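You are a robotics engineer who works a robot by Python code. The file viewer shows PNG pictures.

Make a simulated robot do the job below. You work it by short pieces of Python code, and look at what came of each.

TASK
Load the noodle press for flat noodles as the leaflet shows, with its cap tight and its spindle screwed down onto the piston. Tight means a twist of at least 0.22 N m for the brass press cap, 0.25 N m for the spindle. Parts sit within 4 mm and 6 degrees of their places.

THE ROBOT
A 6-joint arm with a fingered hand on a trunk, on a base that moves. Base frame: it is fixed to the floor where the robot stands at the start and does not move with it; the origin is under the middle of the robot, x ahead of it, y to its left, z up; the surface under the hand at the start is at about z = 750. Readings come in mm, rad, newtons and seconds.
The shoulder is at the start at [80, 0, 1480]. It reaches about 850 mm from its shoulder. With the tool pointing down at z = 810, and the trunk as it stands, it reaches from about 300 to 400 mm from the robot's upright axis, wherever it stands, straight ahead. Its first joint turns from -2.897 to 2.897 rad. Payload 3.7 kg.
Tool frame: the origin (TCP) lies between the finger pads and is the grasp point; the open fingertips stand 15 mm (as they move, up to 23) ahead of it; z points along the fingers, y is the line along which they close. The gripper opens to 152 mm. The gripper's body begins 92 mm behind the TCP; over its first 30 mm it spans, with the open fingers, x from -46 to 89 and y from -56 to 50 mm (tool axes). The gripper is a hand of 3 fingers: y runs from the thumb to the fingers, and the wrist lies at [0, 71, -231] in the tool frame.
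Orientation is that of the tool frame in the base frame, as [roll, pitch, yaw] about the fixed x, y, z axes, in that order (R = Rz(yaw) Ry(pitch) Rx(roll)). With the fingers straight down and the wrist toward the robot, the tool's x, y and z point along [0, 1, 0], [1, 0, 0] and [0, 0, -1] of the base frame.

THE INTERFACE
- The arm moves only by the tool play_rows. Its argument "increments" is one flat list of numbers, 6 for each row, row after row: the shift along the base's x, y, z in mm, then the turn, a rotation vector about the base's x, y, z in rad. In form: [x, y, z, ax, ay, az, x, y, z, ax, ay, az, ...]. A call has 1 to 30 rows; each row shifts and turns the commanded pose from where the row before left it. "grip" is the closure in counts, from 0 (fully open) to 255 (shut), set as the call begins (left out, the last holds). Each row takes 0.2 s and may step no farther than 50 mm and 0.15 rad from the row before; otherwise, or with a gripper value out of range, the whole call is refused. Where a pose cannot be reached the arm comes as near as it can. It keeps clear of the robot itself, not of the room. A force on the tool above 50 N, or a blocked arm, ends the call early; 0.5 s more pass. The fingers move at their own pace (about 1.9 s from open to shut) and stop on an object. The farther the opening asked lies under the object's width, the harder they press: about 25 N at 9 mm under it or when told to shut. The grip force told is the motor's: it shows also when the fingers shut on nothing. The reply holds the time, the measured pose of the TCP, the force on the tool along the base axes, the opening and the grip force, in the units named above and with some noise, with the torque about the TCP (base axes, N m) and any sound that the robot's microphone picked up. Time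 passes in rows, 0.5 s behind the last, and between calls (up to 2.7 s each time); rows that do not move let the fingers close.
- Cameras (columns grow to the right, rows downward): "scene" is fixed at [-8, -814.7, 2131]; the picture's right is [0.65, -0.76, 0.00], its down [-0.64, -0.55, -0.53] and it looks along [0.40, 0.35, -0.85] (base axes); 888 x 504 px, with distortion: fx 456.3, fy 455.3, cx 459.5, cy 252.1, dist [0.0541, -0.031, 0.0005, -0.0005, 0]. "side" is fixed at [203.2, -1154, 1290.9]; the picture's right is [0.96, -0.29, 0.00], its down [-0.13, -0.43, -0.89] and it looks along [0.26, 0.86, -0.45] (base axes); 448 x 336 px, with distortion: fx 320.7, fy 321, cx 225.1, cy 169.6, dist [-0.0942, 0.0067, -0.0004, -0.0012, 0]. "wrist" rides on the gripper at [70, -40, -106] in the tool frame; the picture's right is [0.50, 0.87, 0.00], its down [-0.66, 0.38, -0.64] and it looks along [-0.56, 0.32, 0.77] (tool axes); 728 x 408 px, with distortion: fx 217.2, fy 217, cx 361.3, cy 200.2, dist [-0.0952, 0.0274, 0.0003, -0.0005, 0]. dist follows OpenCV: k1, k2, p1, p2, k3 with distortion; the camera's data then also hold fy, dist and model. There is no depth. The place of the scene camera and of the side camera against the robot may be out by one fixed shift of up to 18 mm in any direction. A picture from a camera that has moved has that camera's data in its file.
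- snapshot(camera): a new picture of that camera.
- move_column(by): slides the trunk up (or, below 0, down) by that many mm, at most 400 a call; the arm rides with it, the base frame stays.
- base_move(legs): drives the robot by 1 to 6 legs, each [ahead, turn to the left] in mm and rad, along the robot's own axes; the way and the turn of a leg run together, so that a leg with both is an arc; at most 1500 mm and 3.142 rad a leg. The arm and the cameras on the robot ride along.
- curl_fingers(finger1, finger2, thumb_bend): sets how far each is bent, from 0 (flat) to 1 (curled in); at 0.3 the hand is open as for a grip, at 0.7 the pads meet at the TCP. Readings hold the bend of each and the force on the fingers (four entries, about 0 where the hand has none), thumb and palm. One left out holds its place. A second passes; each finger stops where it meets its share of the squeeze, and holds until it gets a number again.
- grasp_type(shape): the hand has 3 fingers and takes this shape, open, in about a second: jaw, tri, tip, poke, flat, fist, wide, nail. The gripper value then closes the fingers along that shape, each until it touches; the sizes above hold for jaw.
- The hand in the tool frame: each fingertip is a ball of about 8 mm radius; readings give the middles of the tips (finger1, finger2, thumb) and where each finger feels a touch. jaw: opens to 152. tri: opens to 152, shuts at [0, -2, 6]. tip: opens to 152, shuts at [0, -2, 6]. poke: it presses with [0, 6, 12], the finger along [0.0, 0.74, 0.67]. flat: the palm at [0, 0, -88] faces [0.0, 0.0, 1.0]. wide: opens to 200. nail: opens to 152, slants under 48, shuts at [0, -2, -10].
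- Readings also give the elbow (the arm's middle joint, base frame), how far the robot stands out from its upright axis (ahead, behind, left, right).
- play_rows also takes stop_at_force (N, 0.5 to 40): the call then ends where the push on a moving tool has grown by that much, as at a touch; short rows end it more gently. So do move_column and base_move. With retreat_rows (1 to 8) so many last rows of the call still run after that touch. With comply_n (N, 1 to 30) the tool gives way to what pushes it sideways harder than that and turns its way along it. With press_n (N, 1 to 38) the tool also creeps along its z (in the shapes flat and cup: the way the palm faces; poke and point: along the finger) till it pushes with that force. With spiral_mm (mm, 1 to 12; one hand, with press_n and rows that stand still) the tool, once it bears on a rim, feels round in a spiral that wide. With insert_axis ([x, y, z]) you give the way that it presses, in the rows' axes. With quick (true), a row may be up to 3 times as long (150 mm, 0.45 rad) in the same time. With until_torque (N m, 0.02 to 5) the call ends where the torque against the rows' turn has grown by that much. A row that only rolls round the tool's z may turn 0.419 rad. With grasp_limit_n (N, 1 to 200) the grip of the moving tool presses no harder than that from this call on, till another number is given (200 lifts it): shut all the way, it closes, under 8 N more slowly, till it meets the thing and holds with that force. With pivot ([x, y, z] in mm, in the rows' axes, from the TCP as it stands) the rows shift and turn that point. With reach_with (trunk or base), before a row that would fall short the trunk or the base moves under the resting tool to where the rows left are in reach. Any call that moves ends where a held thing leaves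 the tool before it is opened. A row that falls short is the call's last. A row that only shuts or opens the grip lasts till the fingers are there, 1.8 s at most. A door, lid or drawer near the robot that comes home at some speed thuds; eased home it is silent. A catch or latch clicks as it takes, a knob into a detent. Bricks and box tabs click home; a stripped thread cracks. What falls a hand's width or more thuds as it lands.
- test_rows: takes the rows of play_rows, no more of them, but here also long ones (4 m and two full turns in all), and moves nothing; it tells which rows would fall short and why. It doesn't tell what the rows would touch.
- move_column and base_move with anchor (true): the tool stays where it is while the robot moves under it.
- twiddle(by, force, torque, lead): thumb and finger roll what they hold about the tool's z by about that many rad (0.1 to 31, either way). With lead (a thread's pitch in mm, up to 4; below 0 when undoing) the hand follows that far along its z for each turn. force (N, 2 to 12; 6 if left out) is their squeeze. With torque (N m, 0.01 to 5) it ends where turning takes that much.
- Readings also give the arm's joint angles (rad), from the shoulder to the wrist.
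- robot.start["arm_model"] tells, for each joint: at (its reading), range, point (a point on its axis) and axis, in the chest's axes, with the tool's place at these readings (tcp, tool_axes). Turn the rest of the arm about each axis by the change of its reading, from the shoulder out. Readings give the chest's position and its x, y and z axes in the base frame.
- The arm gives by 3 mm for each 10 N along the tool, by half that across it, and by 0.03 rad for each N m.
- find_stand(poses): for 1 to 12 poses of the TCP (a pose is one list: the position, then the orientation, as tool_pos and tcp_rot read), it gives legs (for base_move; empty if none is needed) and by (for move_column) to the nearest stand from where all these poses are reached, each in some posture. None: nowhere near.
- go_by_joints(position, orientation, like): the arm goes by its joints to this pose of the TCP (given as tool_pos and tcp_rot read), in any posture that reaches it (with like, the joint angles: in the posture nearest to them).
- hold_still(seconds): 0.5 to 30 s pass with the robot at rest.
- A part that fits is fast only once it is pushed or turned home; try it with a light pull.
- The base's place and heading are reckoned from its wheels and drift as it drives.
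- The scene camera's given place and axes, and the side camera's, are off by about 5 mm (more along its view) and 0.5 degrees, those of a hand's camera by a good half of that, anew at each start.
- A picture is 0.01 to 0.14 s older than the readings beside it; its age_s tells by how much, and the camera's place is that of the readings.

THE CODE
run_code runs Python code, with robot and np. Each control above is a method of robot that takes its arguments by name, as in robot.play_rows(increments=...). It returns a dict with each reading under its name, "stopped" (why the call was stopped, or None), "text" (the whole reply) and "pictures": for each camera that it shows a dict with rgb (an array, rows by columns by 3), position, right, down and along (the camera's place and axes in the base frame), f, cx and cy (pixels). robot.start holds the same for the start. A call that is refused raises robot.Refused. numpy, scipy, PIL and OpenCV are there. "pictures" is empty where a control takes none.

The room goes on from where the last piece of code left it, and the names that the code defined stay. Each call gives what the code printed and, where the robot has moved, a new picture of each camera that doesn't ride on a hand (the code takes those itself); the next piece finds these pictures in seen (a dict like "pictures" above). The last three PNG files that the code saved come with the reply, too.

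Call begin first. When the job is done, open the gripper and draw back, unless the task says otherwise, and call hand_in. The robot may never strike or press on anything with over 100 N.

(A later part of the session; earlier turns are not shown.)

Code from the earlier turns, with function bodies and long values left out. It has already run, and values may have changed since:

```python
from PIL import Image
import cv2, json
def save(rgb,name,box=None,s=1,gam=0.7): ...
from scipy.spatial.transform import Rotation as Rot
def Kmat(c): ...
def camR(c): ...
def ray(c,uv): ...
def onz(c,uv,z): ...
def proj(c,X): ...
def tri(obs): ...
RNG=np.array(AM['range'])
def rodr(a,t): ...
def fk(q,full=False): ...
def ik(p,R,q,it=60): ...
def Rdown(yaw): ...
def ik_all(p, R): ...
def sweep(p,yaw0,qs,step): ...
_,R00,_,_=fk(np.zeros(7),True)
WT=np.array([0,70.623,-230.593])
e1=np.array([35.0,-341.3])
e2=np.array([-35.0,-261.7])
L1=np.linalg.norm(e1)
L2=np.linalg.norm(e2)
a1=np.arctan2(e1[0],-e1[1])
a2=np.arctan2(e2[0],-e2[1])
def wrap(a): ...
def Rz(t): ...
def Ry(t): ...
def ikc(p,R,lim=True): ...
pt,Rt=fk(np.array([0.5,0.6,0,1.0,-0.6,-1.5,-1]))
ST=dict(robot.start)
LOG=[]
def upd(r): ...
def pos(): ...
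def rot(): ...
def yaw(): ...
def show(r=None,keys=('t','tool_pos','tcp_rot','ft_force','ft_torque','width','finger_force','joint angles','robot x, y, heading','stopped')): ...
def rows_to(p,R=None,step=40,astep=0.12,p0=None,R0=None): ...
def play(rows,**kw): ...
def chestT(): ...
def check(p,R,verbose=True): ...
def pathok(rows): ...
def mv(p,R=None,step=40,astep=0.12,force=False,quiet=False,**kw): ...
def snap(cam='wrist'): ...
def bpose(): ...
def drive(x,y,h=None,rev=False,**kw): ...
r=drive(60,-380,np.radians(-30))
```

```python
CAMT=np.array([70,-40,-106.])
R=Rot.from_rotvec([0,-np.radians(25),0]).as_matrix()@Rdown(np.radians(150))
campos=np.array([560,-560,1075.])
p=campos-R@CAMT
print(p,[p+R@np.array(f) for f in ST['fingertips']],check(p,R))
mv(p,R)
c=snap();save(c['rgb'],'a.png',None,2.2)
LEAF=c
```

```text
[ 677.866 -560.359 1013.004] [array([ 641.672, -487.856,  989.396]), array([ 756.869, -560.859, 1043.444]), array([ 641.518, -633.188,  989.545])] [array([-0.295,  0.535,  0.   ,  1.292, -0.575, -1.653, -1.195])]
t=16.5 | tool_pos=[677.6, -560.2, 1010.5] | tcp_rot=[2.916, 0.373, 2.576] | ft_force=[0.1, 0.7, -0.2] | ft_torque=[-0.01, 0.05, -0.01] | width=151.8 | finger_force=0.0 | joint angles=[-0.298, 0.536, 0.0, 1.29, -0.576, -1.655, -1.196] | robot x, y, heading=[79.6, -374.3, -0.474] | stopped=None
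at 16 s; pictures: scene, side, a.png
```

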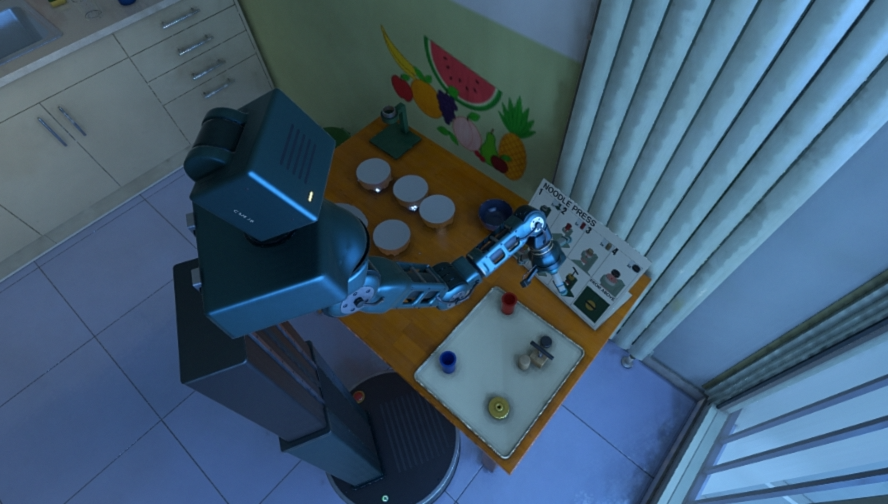

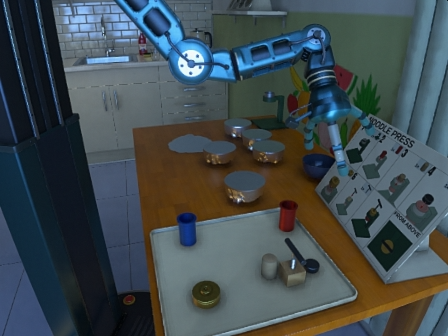

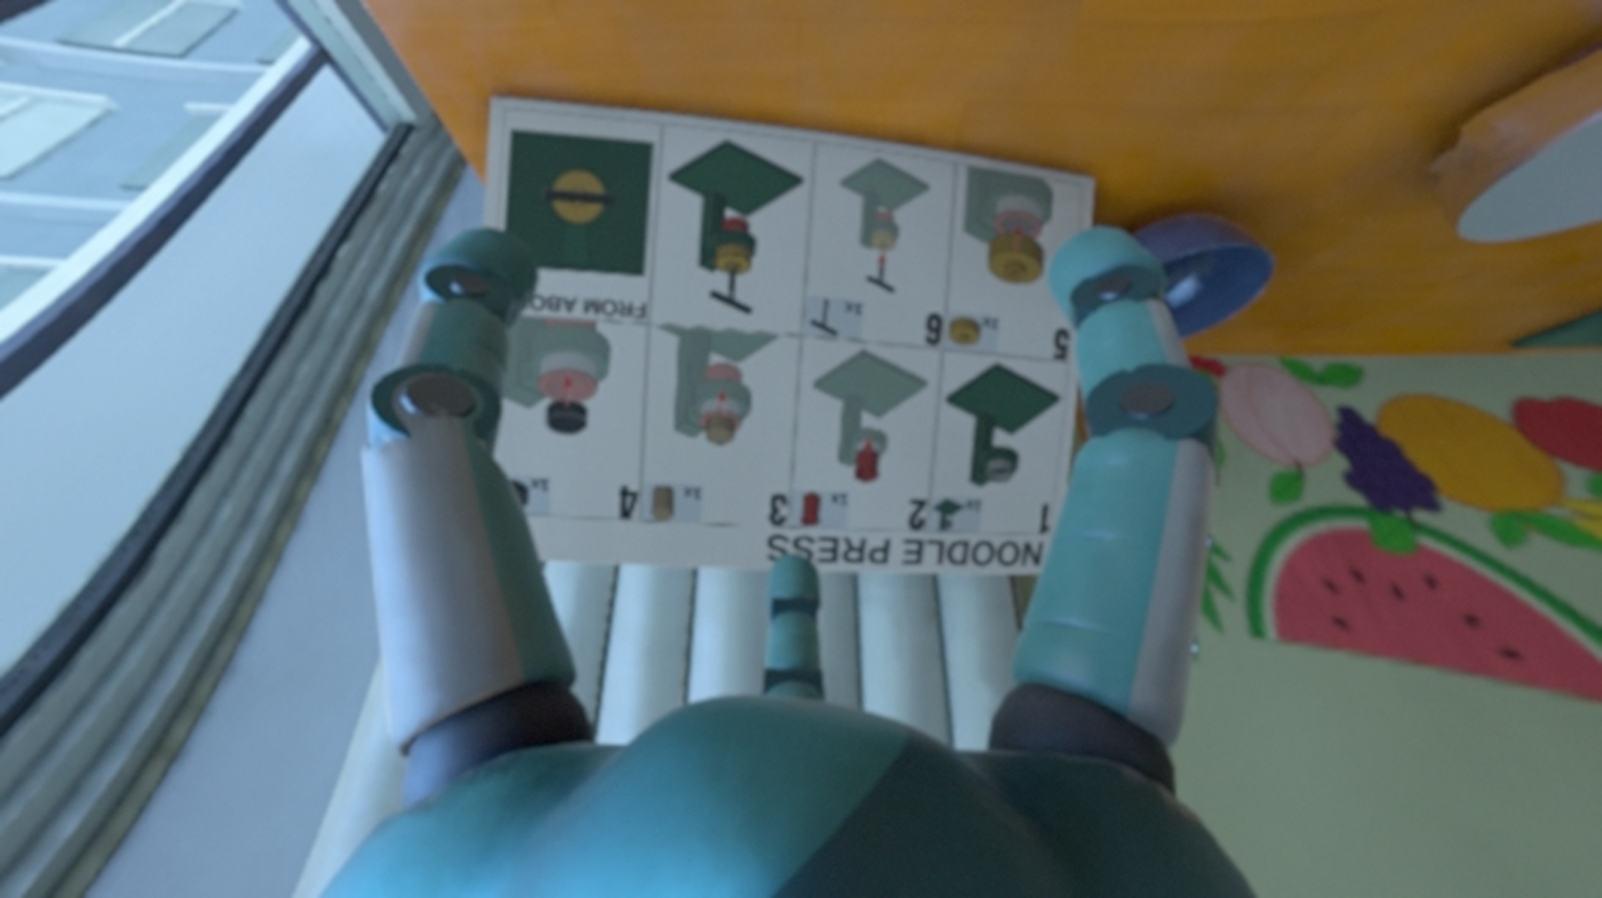

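```python
def snapn(n=4,cam='wrist'):
    cs=[snap(cam) for _ in range(n)];c=dict(cs[-1]);c['rgb']=np.mean([x['rgb'] for x in cs],0).astype(np.uint8)
    for k in('position','right','down','along'): c[k]=np.mean([x[k] for x in cs],0)
    return c
campos=np.array([615,-540,1030.])
p=campos-R@CAMT
mv(p,R)
c=snapn();save(c['rgb'][::-1,::-1],'a.png',(170,90,560,408),4)
mv([520,-510,1000],Rdown(np.radians(170)))
R=Rdown(np.radians(175))
campos=np.array([575,-520,1010.])
mv(campos-R@CAMT,R)
c=snapn();save(c['rgb'],'b.png',None,2.2);V1=c
```

```text
t=17.6 | tool_pos=[732.0, -538.9, 968.4] | tcp_rot=[2.909, 0.374, 2.576] | ft_force=[0.8, 0.2, -0.5] | ft_torque=[0.01, -0.02, 0.0] | width=151.8 | finger_force=0.2 | joint angles=[-0.354, 0.752, 0.0, 0.714, -0.586, -1.379, -0.948] | robot x, y, heading=[79.6, -374.3, -0.474] | stopped=None
t=19.4 | tool_pos=[520.8, -510.1, 1001.0] | tcp_rot=[3.141, 0.006, 2.969] | ft_force=[-0.1, 0.0, -0.3] | ft_torque=[0.03, -0.01, 0.0] | width=151.8 | finger_force=0.0 | joint angles=[-0.407, 0.267, 0.0, 1.714, -0.756, -1.941, -1.766] | robot x, y, heading=[79.6, -374.3, -0.474] | stopped=None
Traceback (most recent call last):
  File "code9", line 13, in <module>
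    mv(campos-R@CAMT,R)
    ~~^^^^^^^^^^^^^^^^^
  File "code6", line 47, in mv
    if bad and not force: raise Exception('path: '+bad)
                          ^^^^^^^^^^^^^^^^^^^^^^^^^^^^^
Exception: path: row 4: out of reach
at 19 s; pictures: scene, side, a.png
```

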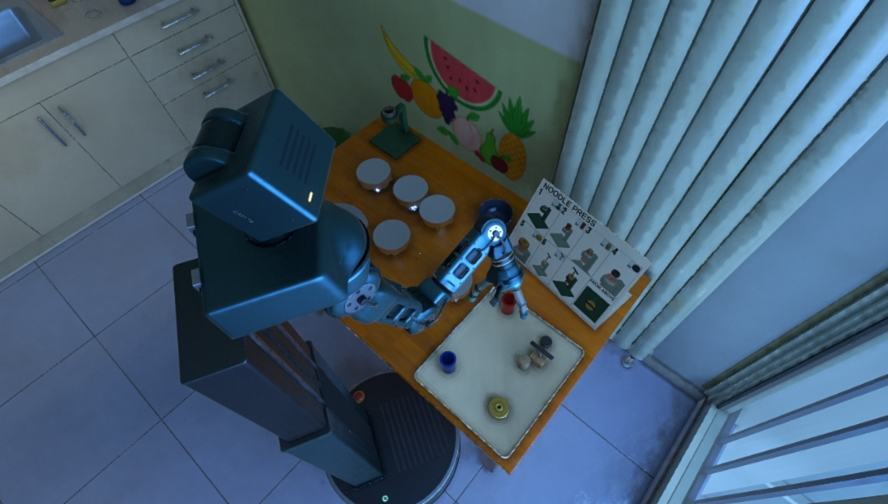

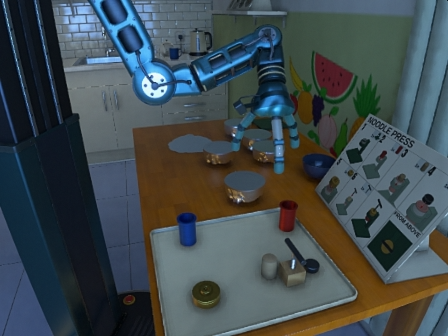

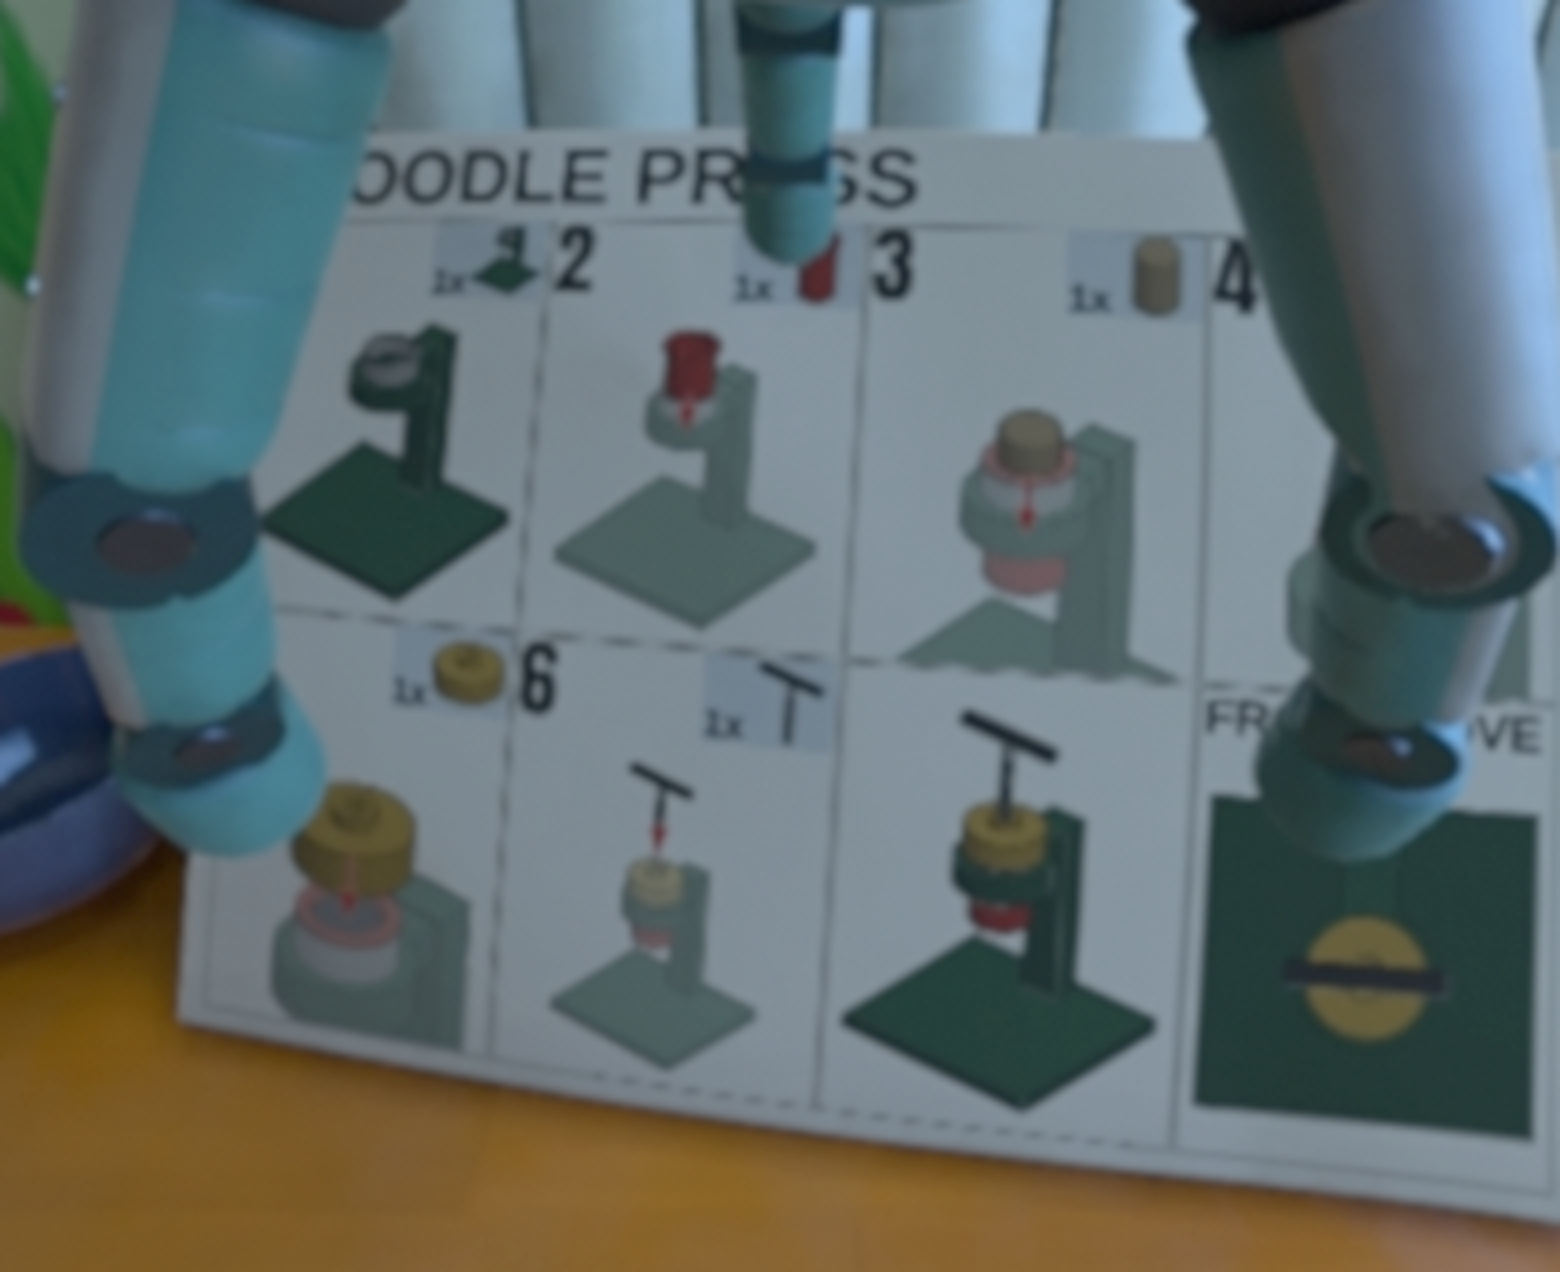

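```python
def col(by,**kw):
    r=upd(robot.move_column(by=float(by),**kw));show(r,('t','tool_pos','chest position','stopped'));return r
print(ST['chest position'])
col(-90)
c=snapn();save(c['rgb'],'a.png',None,2.2);V1=c
col(-50,anchor=True)
R=Rdown(np.radians(175))
campos=np.array([575,-520,1000.])
mv(campos-R@CAMT,R)
c=snapn();save(c['rgb'],'b.png',None,2.2);V2=c
```

```text
[83.0, -378.1, 1480.2]
t=21.1 | tool_pos=[521.3, -511.0, 912.2] | chest position=[83.0, -379.2, 1391.7] | stopped=None
t=22.1 | tool_pos=[521.4, -511.0, 912.6] | chest position=[82.8, -379.3, 1365.7] | stopped=None
t=23.4 | tool_pos=[645.8, -487.0, 894.5] | tcp_rot=[3.138, -0.006, 3.053] | ft_force=[0.1, 0.3, 0.1] | ft_torque=[0.02, -0.01, -0.01] | width=151.8 | finger_force=0.0 | joint angles=[-0.471, 0.656, 0.0, 1.075, -0.705, -1.751, -1.614] | robot x, y, heading=[79.6, -374.3, -0.474] | stopped=None
at 23 s; pictures: scene, side, a.png, b.png
```

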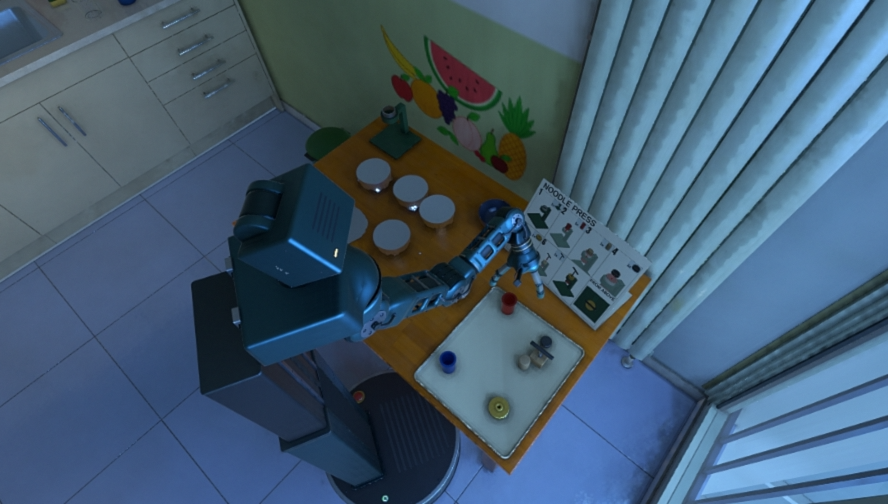

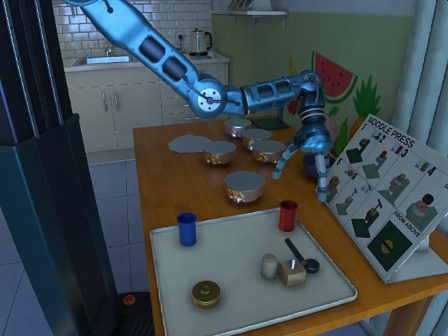

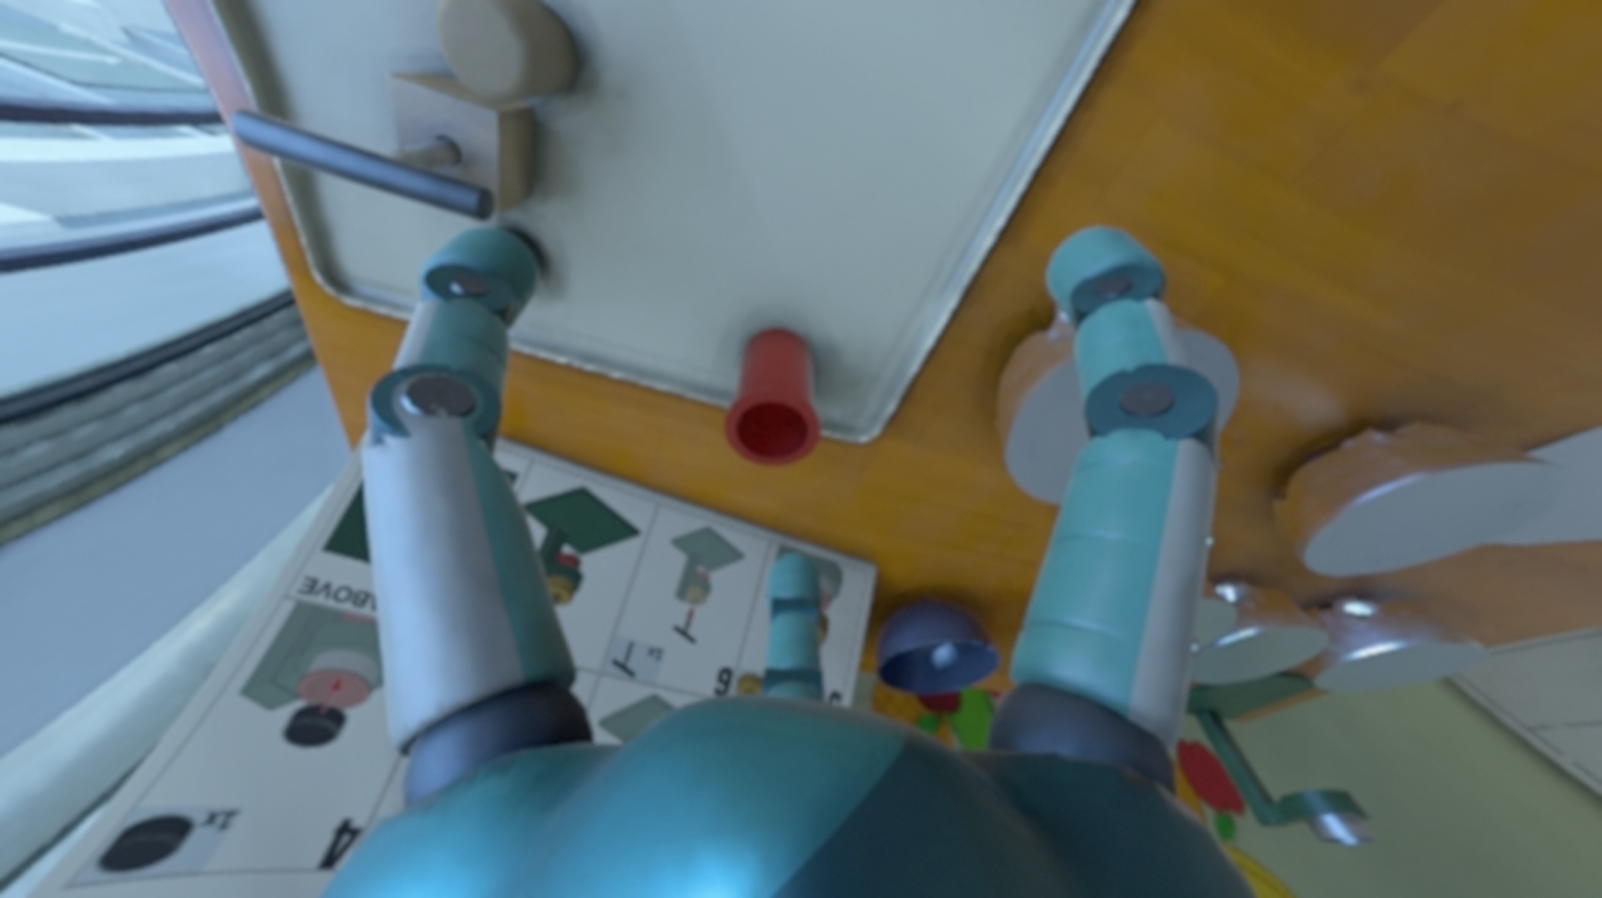

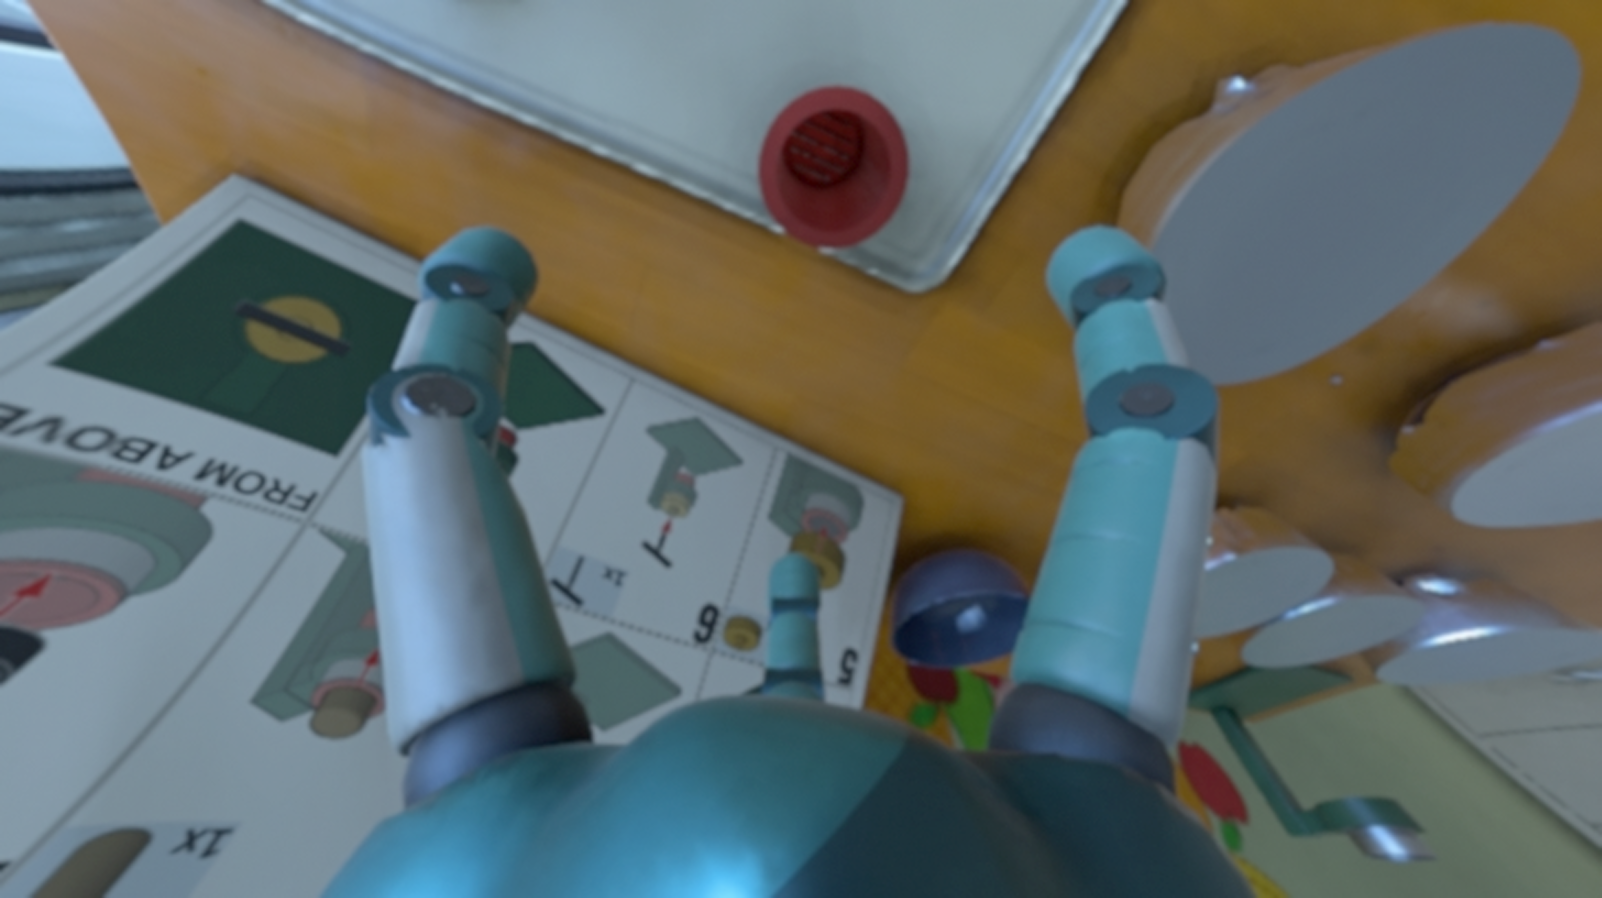

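```python
VS=[V1,V2]
for (x,y,z,yw) in [(580,-512,880,175),(580,-470,880,235),(560,-560,890,235),(590,-530,890,140),(580,-512,860,210)]:
    try:
        mv([x,y,z],Rdown(np.radians(yw)),quiet=True)
        upd(robot.hold_still(seconds=0.5))
        VS.append(snapn(3))
    except Exception as e: print(e)
def tile(ims,n=2):
    while len(ims)%n: ims=ims+[np.zeros_like(ims[0])]
    return np.vstack([np.hstack(ims[i:i+n]) for i in range(0,len(ims),n)])
save(tile([v['rgb'] for v in VS[2:]]),'a.png',None,1.2)
show()
```

```text
path: row 12: limit [-0.357  0.568  0.     1.227 -0.7   -2.035 -1.358]
t=31.0 | tool_pos=[579.7, -511.1, 860.7] | tcp_rot=[3.138, -0.001, -2.616] | ft_force=[-0.7, -0.3, -0.3] | ft_torque=[-0.04, 0.0, -0.02] | width=151.8 | finger_force=0.1 | joint angles=[-0.387, 0.293, 0.0, 1.567, -0.557, -1.436, -2.232] | robot x, y, heading=[79.6, -374.3, -0.474] | stopped=None
at 31 s; pictures: scene, side, a.png
```

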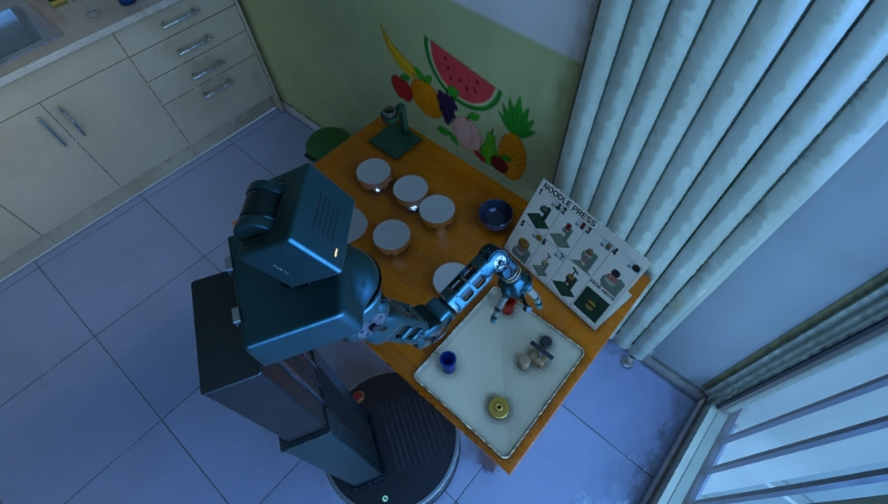

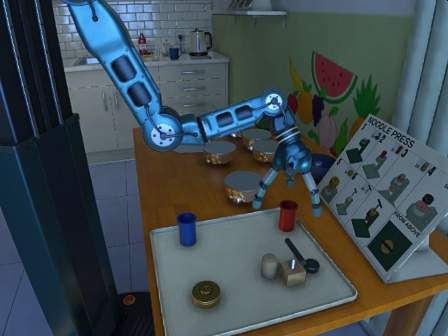

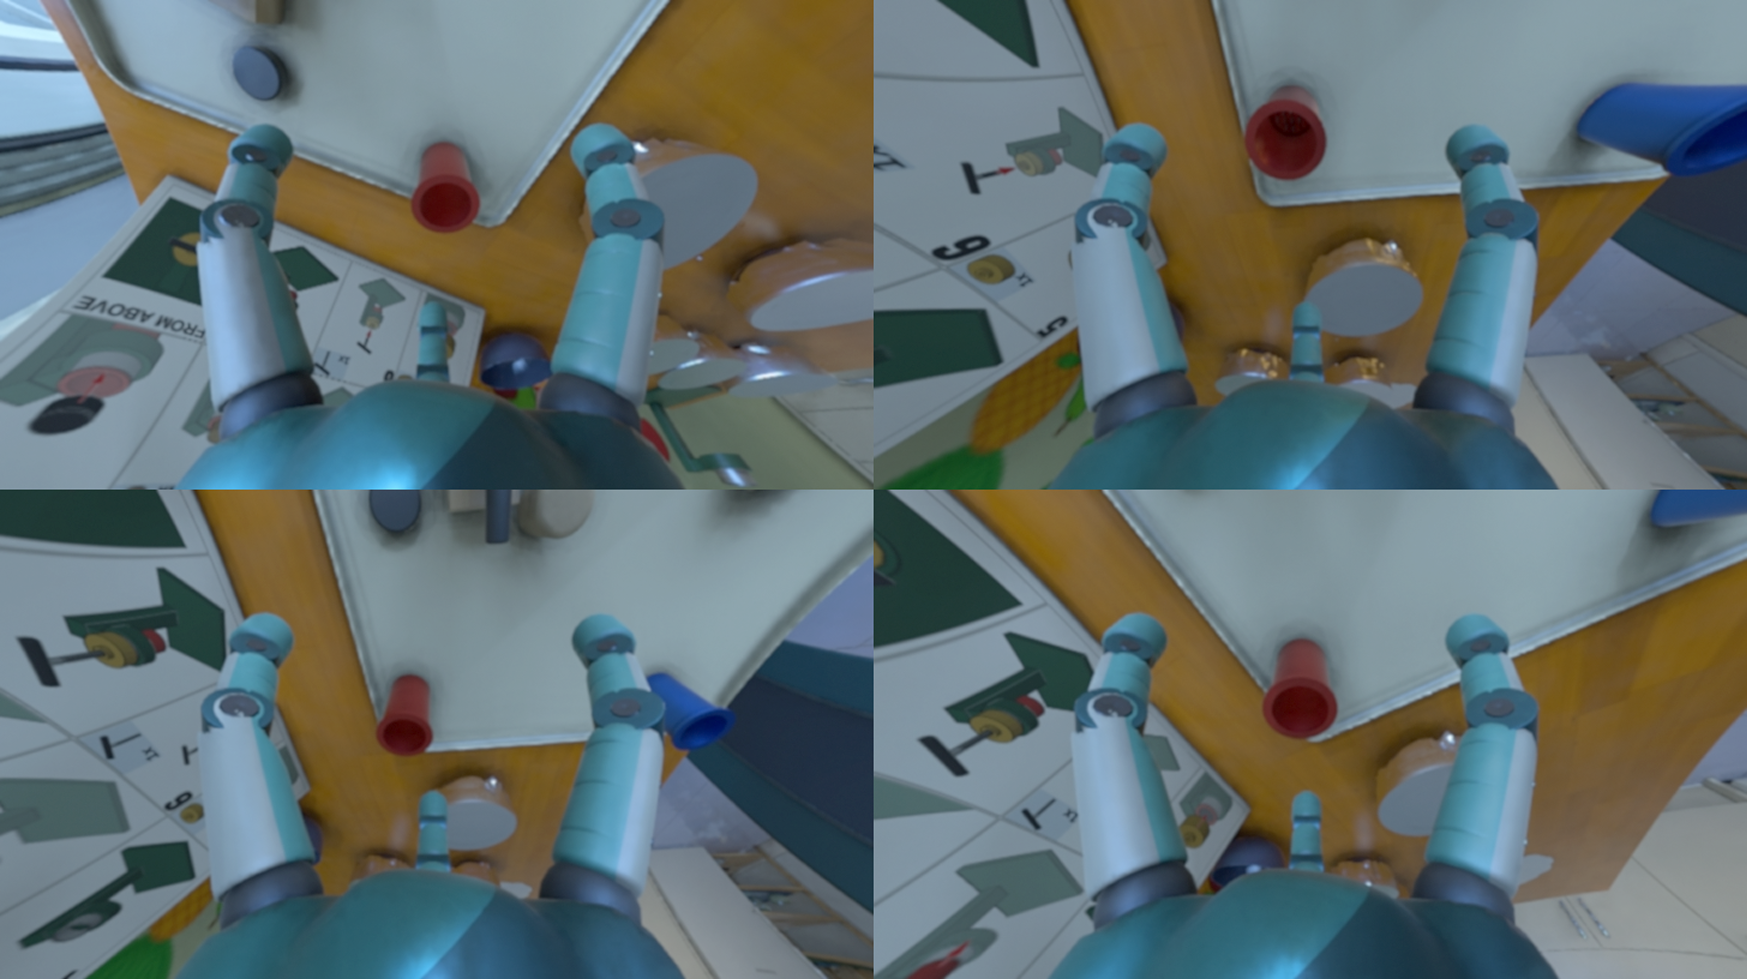

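```python
from scipy.optimize import least_squares
def rays(c,uvs):
    p=cv2.undistortPointsIter(np.array(uvs,float).reshape(-1,1,2),Kmat(c),np.array(c['dist'],float),None,None,(3,100,1e-9))[:,0]
    return np.c_[p,np.ones(len(p))]
CAL=np.zeros(6)
def camfix(c,cal=None):
    cal=CAL if cal is None else cal
    Rc=camR(c).T
    return np.array(c['position'])+Rc@cal[:3],Rc@Rot.from_rotvec(cal[3:]/200).as_matrix()
def fixed(c,cal=None):
    o,Rc=camfix(c,cal);d=dict(c);d['position']=o;d['right'],d['down'],d['along']=Rc.T;return d
def cyl_sd(o,D,xy,r,z0,z1):
    s=D[:,:2]/D[:,2:3];a=o[:2]-s*o[2]-xy
    z=np.clip(-(a*s).sum(1)/np.maximum((s*s).sum(1),1e-9),z0,z1)
    v=a+s*z[:,None];n=np.linalg.norm(v,axis=1)
    u=v/np.maximum(n,1e-6)[:,None]
    return (n-r)/np.sqrt(1+((u*s).sum(1))**2)
def contour(score,seed,thr,up=4):
    s=cv2.resize(score.astype(np.float32),None,fx=up,fy=up,interpolation=cv2.INTER_CUBIC)
    m=(s>thr).astype(np.uint8)
    cs,_=cv2.findContours(m,cv2.RETR_EXTERNAL,cv2.CHAIN_APPROX_NONE)
    sd=((seed[0]+.5)*up,(seed[1]+.5)*up)
    cc=max(cs,key=lambda k:cv2.pointPolygonTest(k,sd,True))
    return (cc[::6,0]+.5)/up-.5
def redscore(rgb):
    a=rgb.astype(float);return a[...,0]-1.0*a[...,1]-2.0*np.maximum(a[...,1]-a[...,2],0)
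E=[]
for v in VS:
    sd=proj(v,[580,-512,820])[0];sc=redscore(v['rgb']);E.append(contour(sc,sd,10))
def res(x,cal):
    out=[]
    for v,e in zip(VS,E):
        o,Rc=camfix(v,cal);D=rays(v,e)@Rc.T
        out.append(np.minimum(cyl_sd(o,D,x[:2],x[2],x[3]-3,x[3]),cyl_sd(o,D,x[:2],x[4],x[5],x[3])))
    return np.concatenate(out)
f=least_squares(lambda x:res(x,np.zeros(6)),[580,-512,22,822,18,754],loss='soft_l1',f_scale=0.5);print(f.x,np.std(f.fun))
f2=least_squares(lambda x:np.r_[res(x[:6],x[6:]),x[6:9]/2.0*2,x[9:]/1.0*2],np.r_[f.x,np.zeros(6)],loss='soft_l1',f_scale=0.5);print(f2.x,np.std(f2.fun))
def circ(xy,r,z,n=60):
    t=np.linspace(0,2*np.pi,n);return np.c_[xy[0]+r*np.cos(t),xy[1]+r*np.sin(t),np.full(n,z)]
def crop(c,X,half=50,s=5,curves=(),pts=None,gam=0.7,cal=True):
    cc=fixed(c) if cal else c
    u=proj(cc,X)[0] if len(X)==3 else np.array(X);x0=int(u[0])-half;y0=int(u[1])-half
    a=cv2.copyMakeBorder(c['rgb'],400,400,400,400,cv2.BORDER_CONSTANT)[y0+400:y0+400+2*half,x0+400:x0+400+2*half]
    a=(255*(a/255.)**gam).astype(np.uint8);a=cv2.resize(a,None,fx=s,fy=s,interpolation=cv2.INTER_CUBIC)
    for cu in curves:
        for q in (proj(cc,cu)-[x0,y0]+.5)*s-.5: cv2.circle(a,(int(round(q[0])),int(round(q[1]))),1,(255,255,0),-1)
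    if pts is not None:
        for q in (pts-[x0,y0]+.5)*s-.5: cv2.circle(a,(int(round(q[0])),int(round(q[1]))),1,(0,255,0),-1)
    cv2.putText(a,f'{x0},{y0} x{s}',(3,14),0,0.5,(255,255,255),1)
    return a
def out(a,name='a.png'): Image.fromarray(a).save(name)
CAL=f2.x[6:].copy();x=f2.x
out(tile([crop(v,[x[0],x[1],800],curves=[circ(x[:2],x[2],x[3]),circ(x[:2],x[4],x[5])],pts=e) for v,e in zip(VS,E)],3))
```

```text
[ 593.212 -497.263   24.349  827.853   19.988  755.159] 0.7960376028840845
[ 593.123 -497.952   24.941  823.201   20.424  750.733   -0.067   -2.983   -0.183   -0.098   -0.133   -0.17 ] 0.498297436399433
at 31 s; pictures: a.png
```

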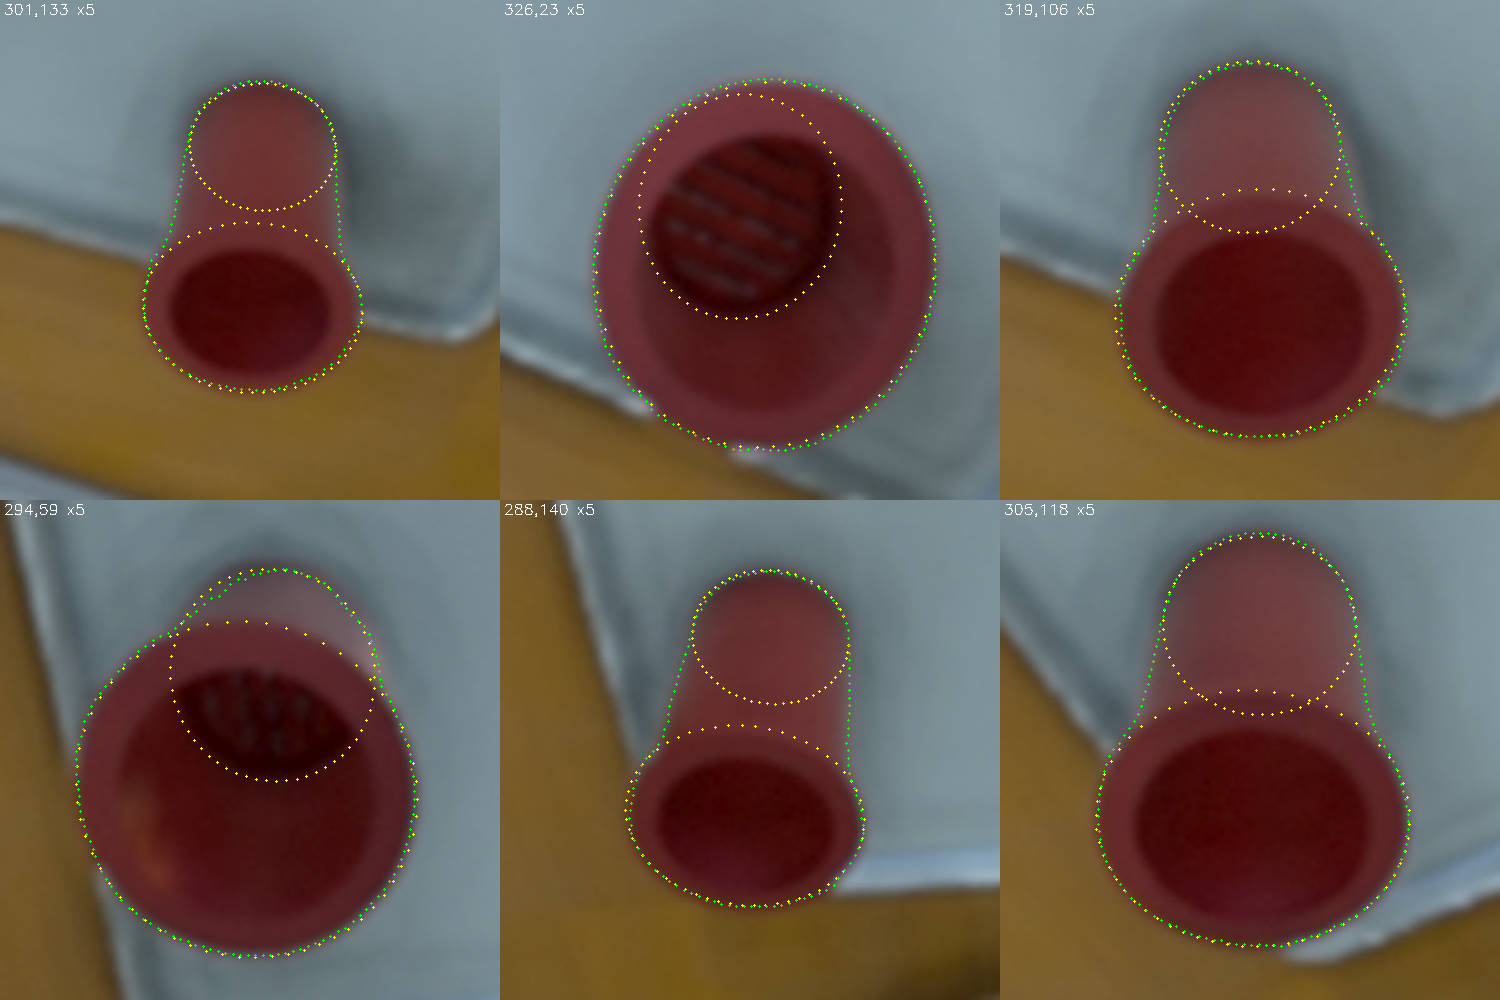

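```python
Z6=[0,0,0,0,0,0]
def grip(g,n=1,**kw):
    r=upd(robot.play_rows(increments=Z6*n,grip=int(g),**kw));return r
mv([480,-520,900],Rdown(np.radians(190)))
ims=[];ims2=[]
for sh in ('jaw','tip','nail'):
    upd(robot.grasp_type(shape=sh))
    for g in (0,100,150,180,210,240):
        r=grip(g,2)
        print(sh,g,r['width'],r['bend'],r['fingertips'])
        if g in(150,180,210):
            ims.append(r['pictures']['wrist']['rgb'][60:360,210:510] if 'wrist' in r['pictures'] else snap()['rgb'][60:360,210:510])
            c=r['pictures']['side'];ims2.append(crop(c,pos()+[0,0,40],half=45,s=5,cal=False))
save(tile(ims,3),'a.png',None,1.5);out(tile(ims2,3),'b.png')
upd(robot.grasp_type(shape='jaw'));
```

```text
t=32.1 | tool_pos=[479.6, -519.7, 898.3] | tcp_rot=[3.139, 0.0, -2.972] | ft_force=[-0.1, 0.3, -0.1] | ft_torque=[-0.02, 0.03, -0.01] | width=151.8 | finger_force=0.0 | joint angles=[-0.365, 0.106, 0.0, 1.977, -0.684, -1.796, -2.11] | robot x, y, heading=[79.6, -374.3, -0.474] | stopped=None
jaw 0 151.8 [0.3, 0.3, 0.3] [[73.3, 41.4, 6.1], [-73.4, 41.8, 5.8], [0.7, -84.5, 5.9]]
jaw 100 93.0 [0.46, 0.46, 0.46] [[46.4, 27.0, 5.9], [-46.6, 26.9, 6.6], [0.2, -53.7, 6.7]]
jaw 150 62.3 [0.54, 0.54, 0.53] [[34.4, 20.0, 6.1], [-33.7, 20.4, 6.4], [0.4, -40.0, 6.6]]
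Traceback (most recent call last):
  File "code13", line 14, in <module>
    c=r['pictures']['side'];ims2.append(crop(c,pos()+[0,0,40],half=45,s=5,cal=False))
      ~~~~~~~~~~~~~^^^^^^^^
KeyError: 'side'
at 37 s; pictures: scene, side
```

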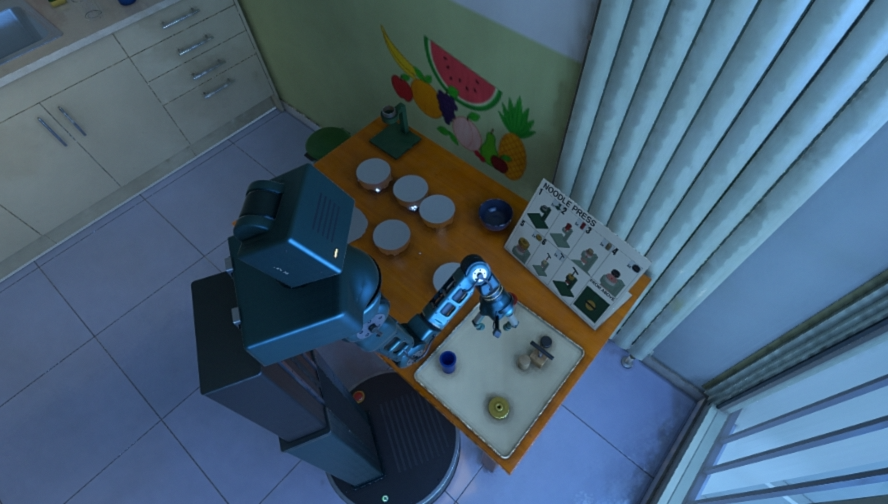

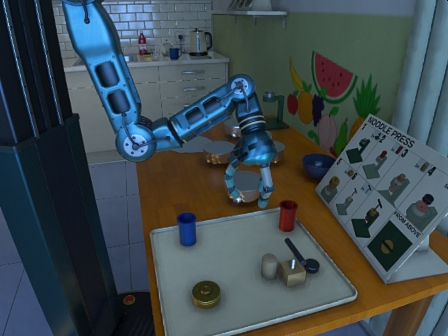

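```python
ims=[];ims2=[]
for sh in ('jaw','tip','nail'):
    upd(robot.grasp_type(shape=sh))
    for g in (150,180,210,240):
        r=grip(g,2)
        print(sh,g,r['width'],r['bend'],r['fingertips'])
        if g in(150,180,210):
            ims.append(snap()['rgb'][60:360,210:510])
            c=snap('side');ims2.append(crop(c,pos()+[0,0,40],half=40,s=5,cal=False))
save(tile(ims,3),'a.png',None,1.5);out(tile(ims2,3),'b.png')
upd(robot.grasp_type(shape='jaw'));
```

```text
jaw 150 62.7 [0.54, 0.54, 0.53] [[33.6, 19.3, 5.7], [-33.0, 19.6, 6.2], [-0.3, -40.0, 6.4]]
jaw 180 42.3 [0.58, 0.58, 0.59] [[26.2, 14.8, 6.3], [-25.2, 15.3, 5.3], [0.0, -30.5, 6.5]]
jaw 210 25.9 [0.64, 0.63, 0.63] [[17.5, 10.7, 5.6], [-17.8, 9.8, 5.8], [0.9, -21.4, 5.0]]
jaw 240 10.2 [0.68, 0.68, 0.67] [[10.5, 6.1, 4.9], [-11.6, 6.1, 6.3], [-0.3, -12.6, 6.0]]
tip 150 61.2 [0.54, 0.54, 0.54] [[33.7, 19.1, 7.0], [-33.8, 20.1, 6.6], [0.2, -38.9, 5.5]]
tip 180 44.0 [0.59, 0.59, 0.58] [[26.0, 16.2, 6.7], [-26.1, 14.6, 6.0], [-0.1, -30.1, 6.1]]
tip 210 27.1 [0.64, 0.64, 0.63] [[17.4, 9.9, 5.2], [-17.4, 10.2, 4.3], [-0.7, -20.9, 4.9]]
tip 240 8.1 [0.68, 0.67, 0.68] [[10.7, 6.2, 5.9], [-11.5, 5.4, 6.6], [0.3, -13.1, 5.8]]
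nail 150 61.5 [0.56, 0.56, 0.47] [[32.9, 18.8, -0.5], [-33.1, 18.6, -0.6], [0.6, -39.2, 0.0]]
nail 180 46.1 [0.64, 0.64, 0.49] [[26.0, 15.2, -10.0], [-26.0, 15.6, -10.6], [0.1, -31.0, -9.0]]
nail 210 26.7 [0.7, 0.7, 0.55] [[17.9, 9.9, -11.2], [-17.6, 10.2, -11.0], [0.8, -21.8, -9.8]]
nail 240 8.6 [0.74, 0.74, 0.6] [[9.2, 5.1, -11.3], [-9.1, 4.6, -11.0], [-0.3, -12.2, -10.0]]
at 60 s; pictures: scene, side, a.png, b.png
```

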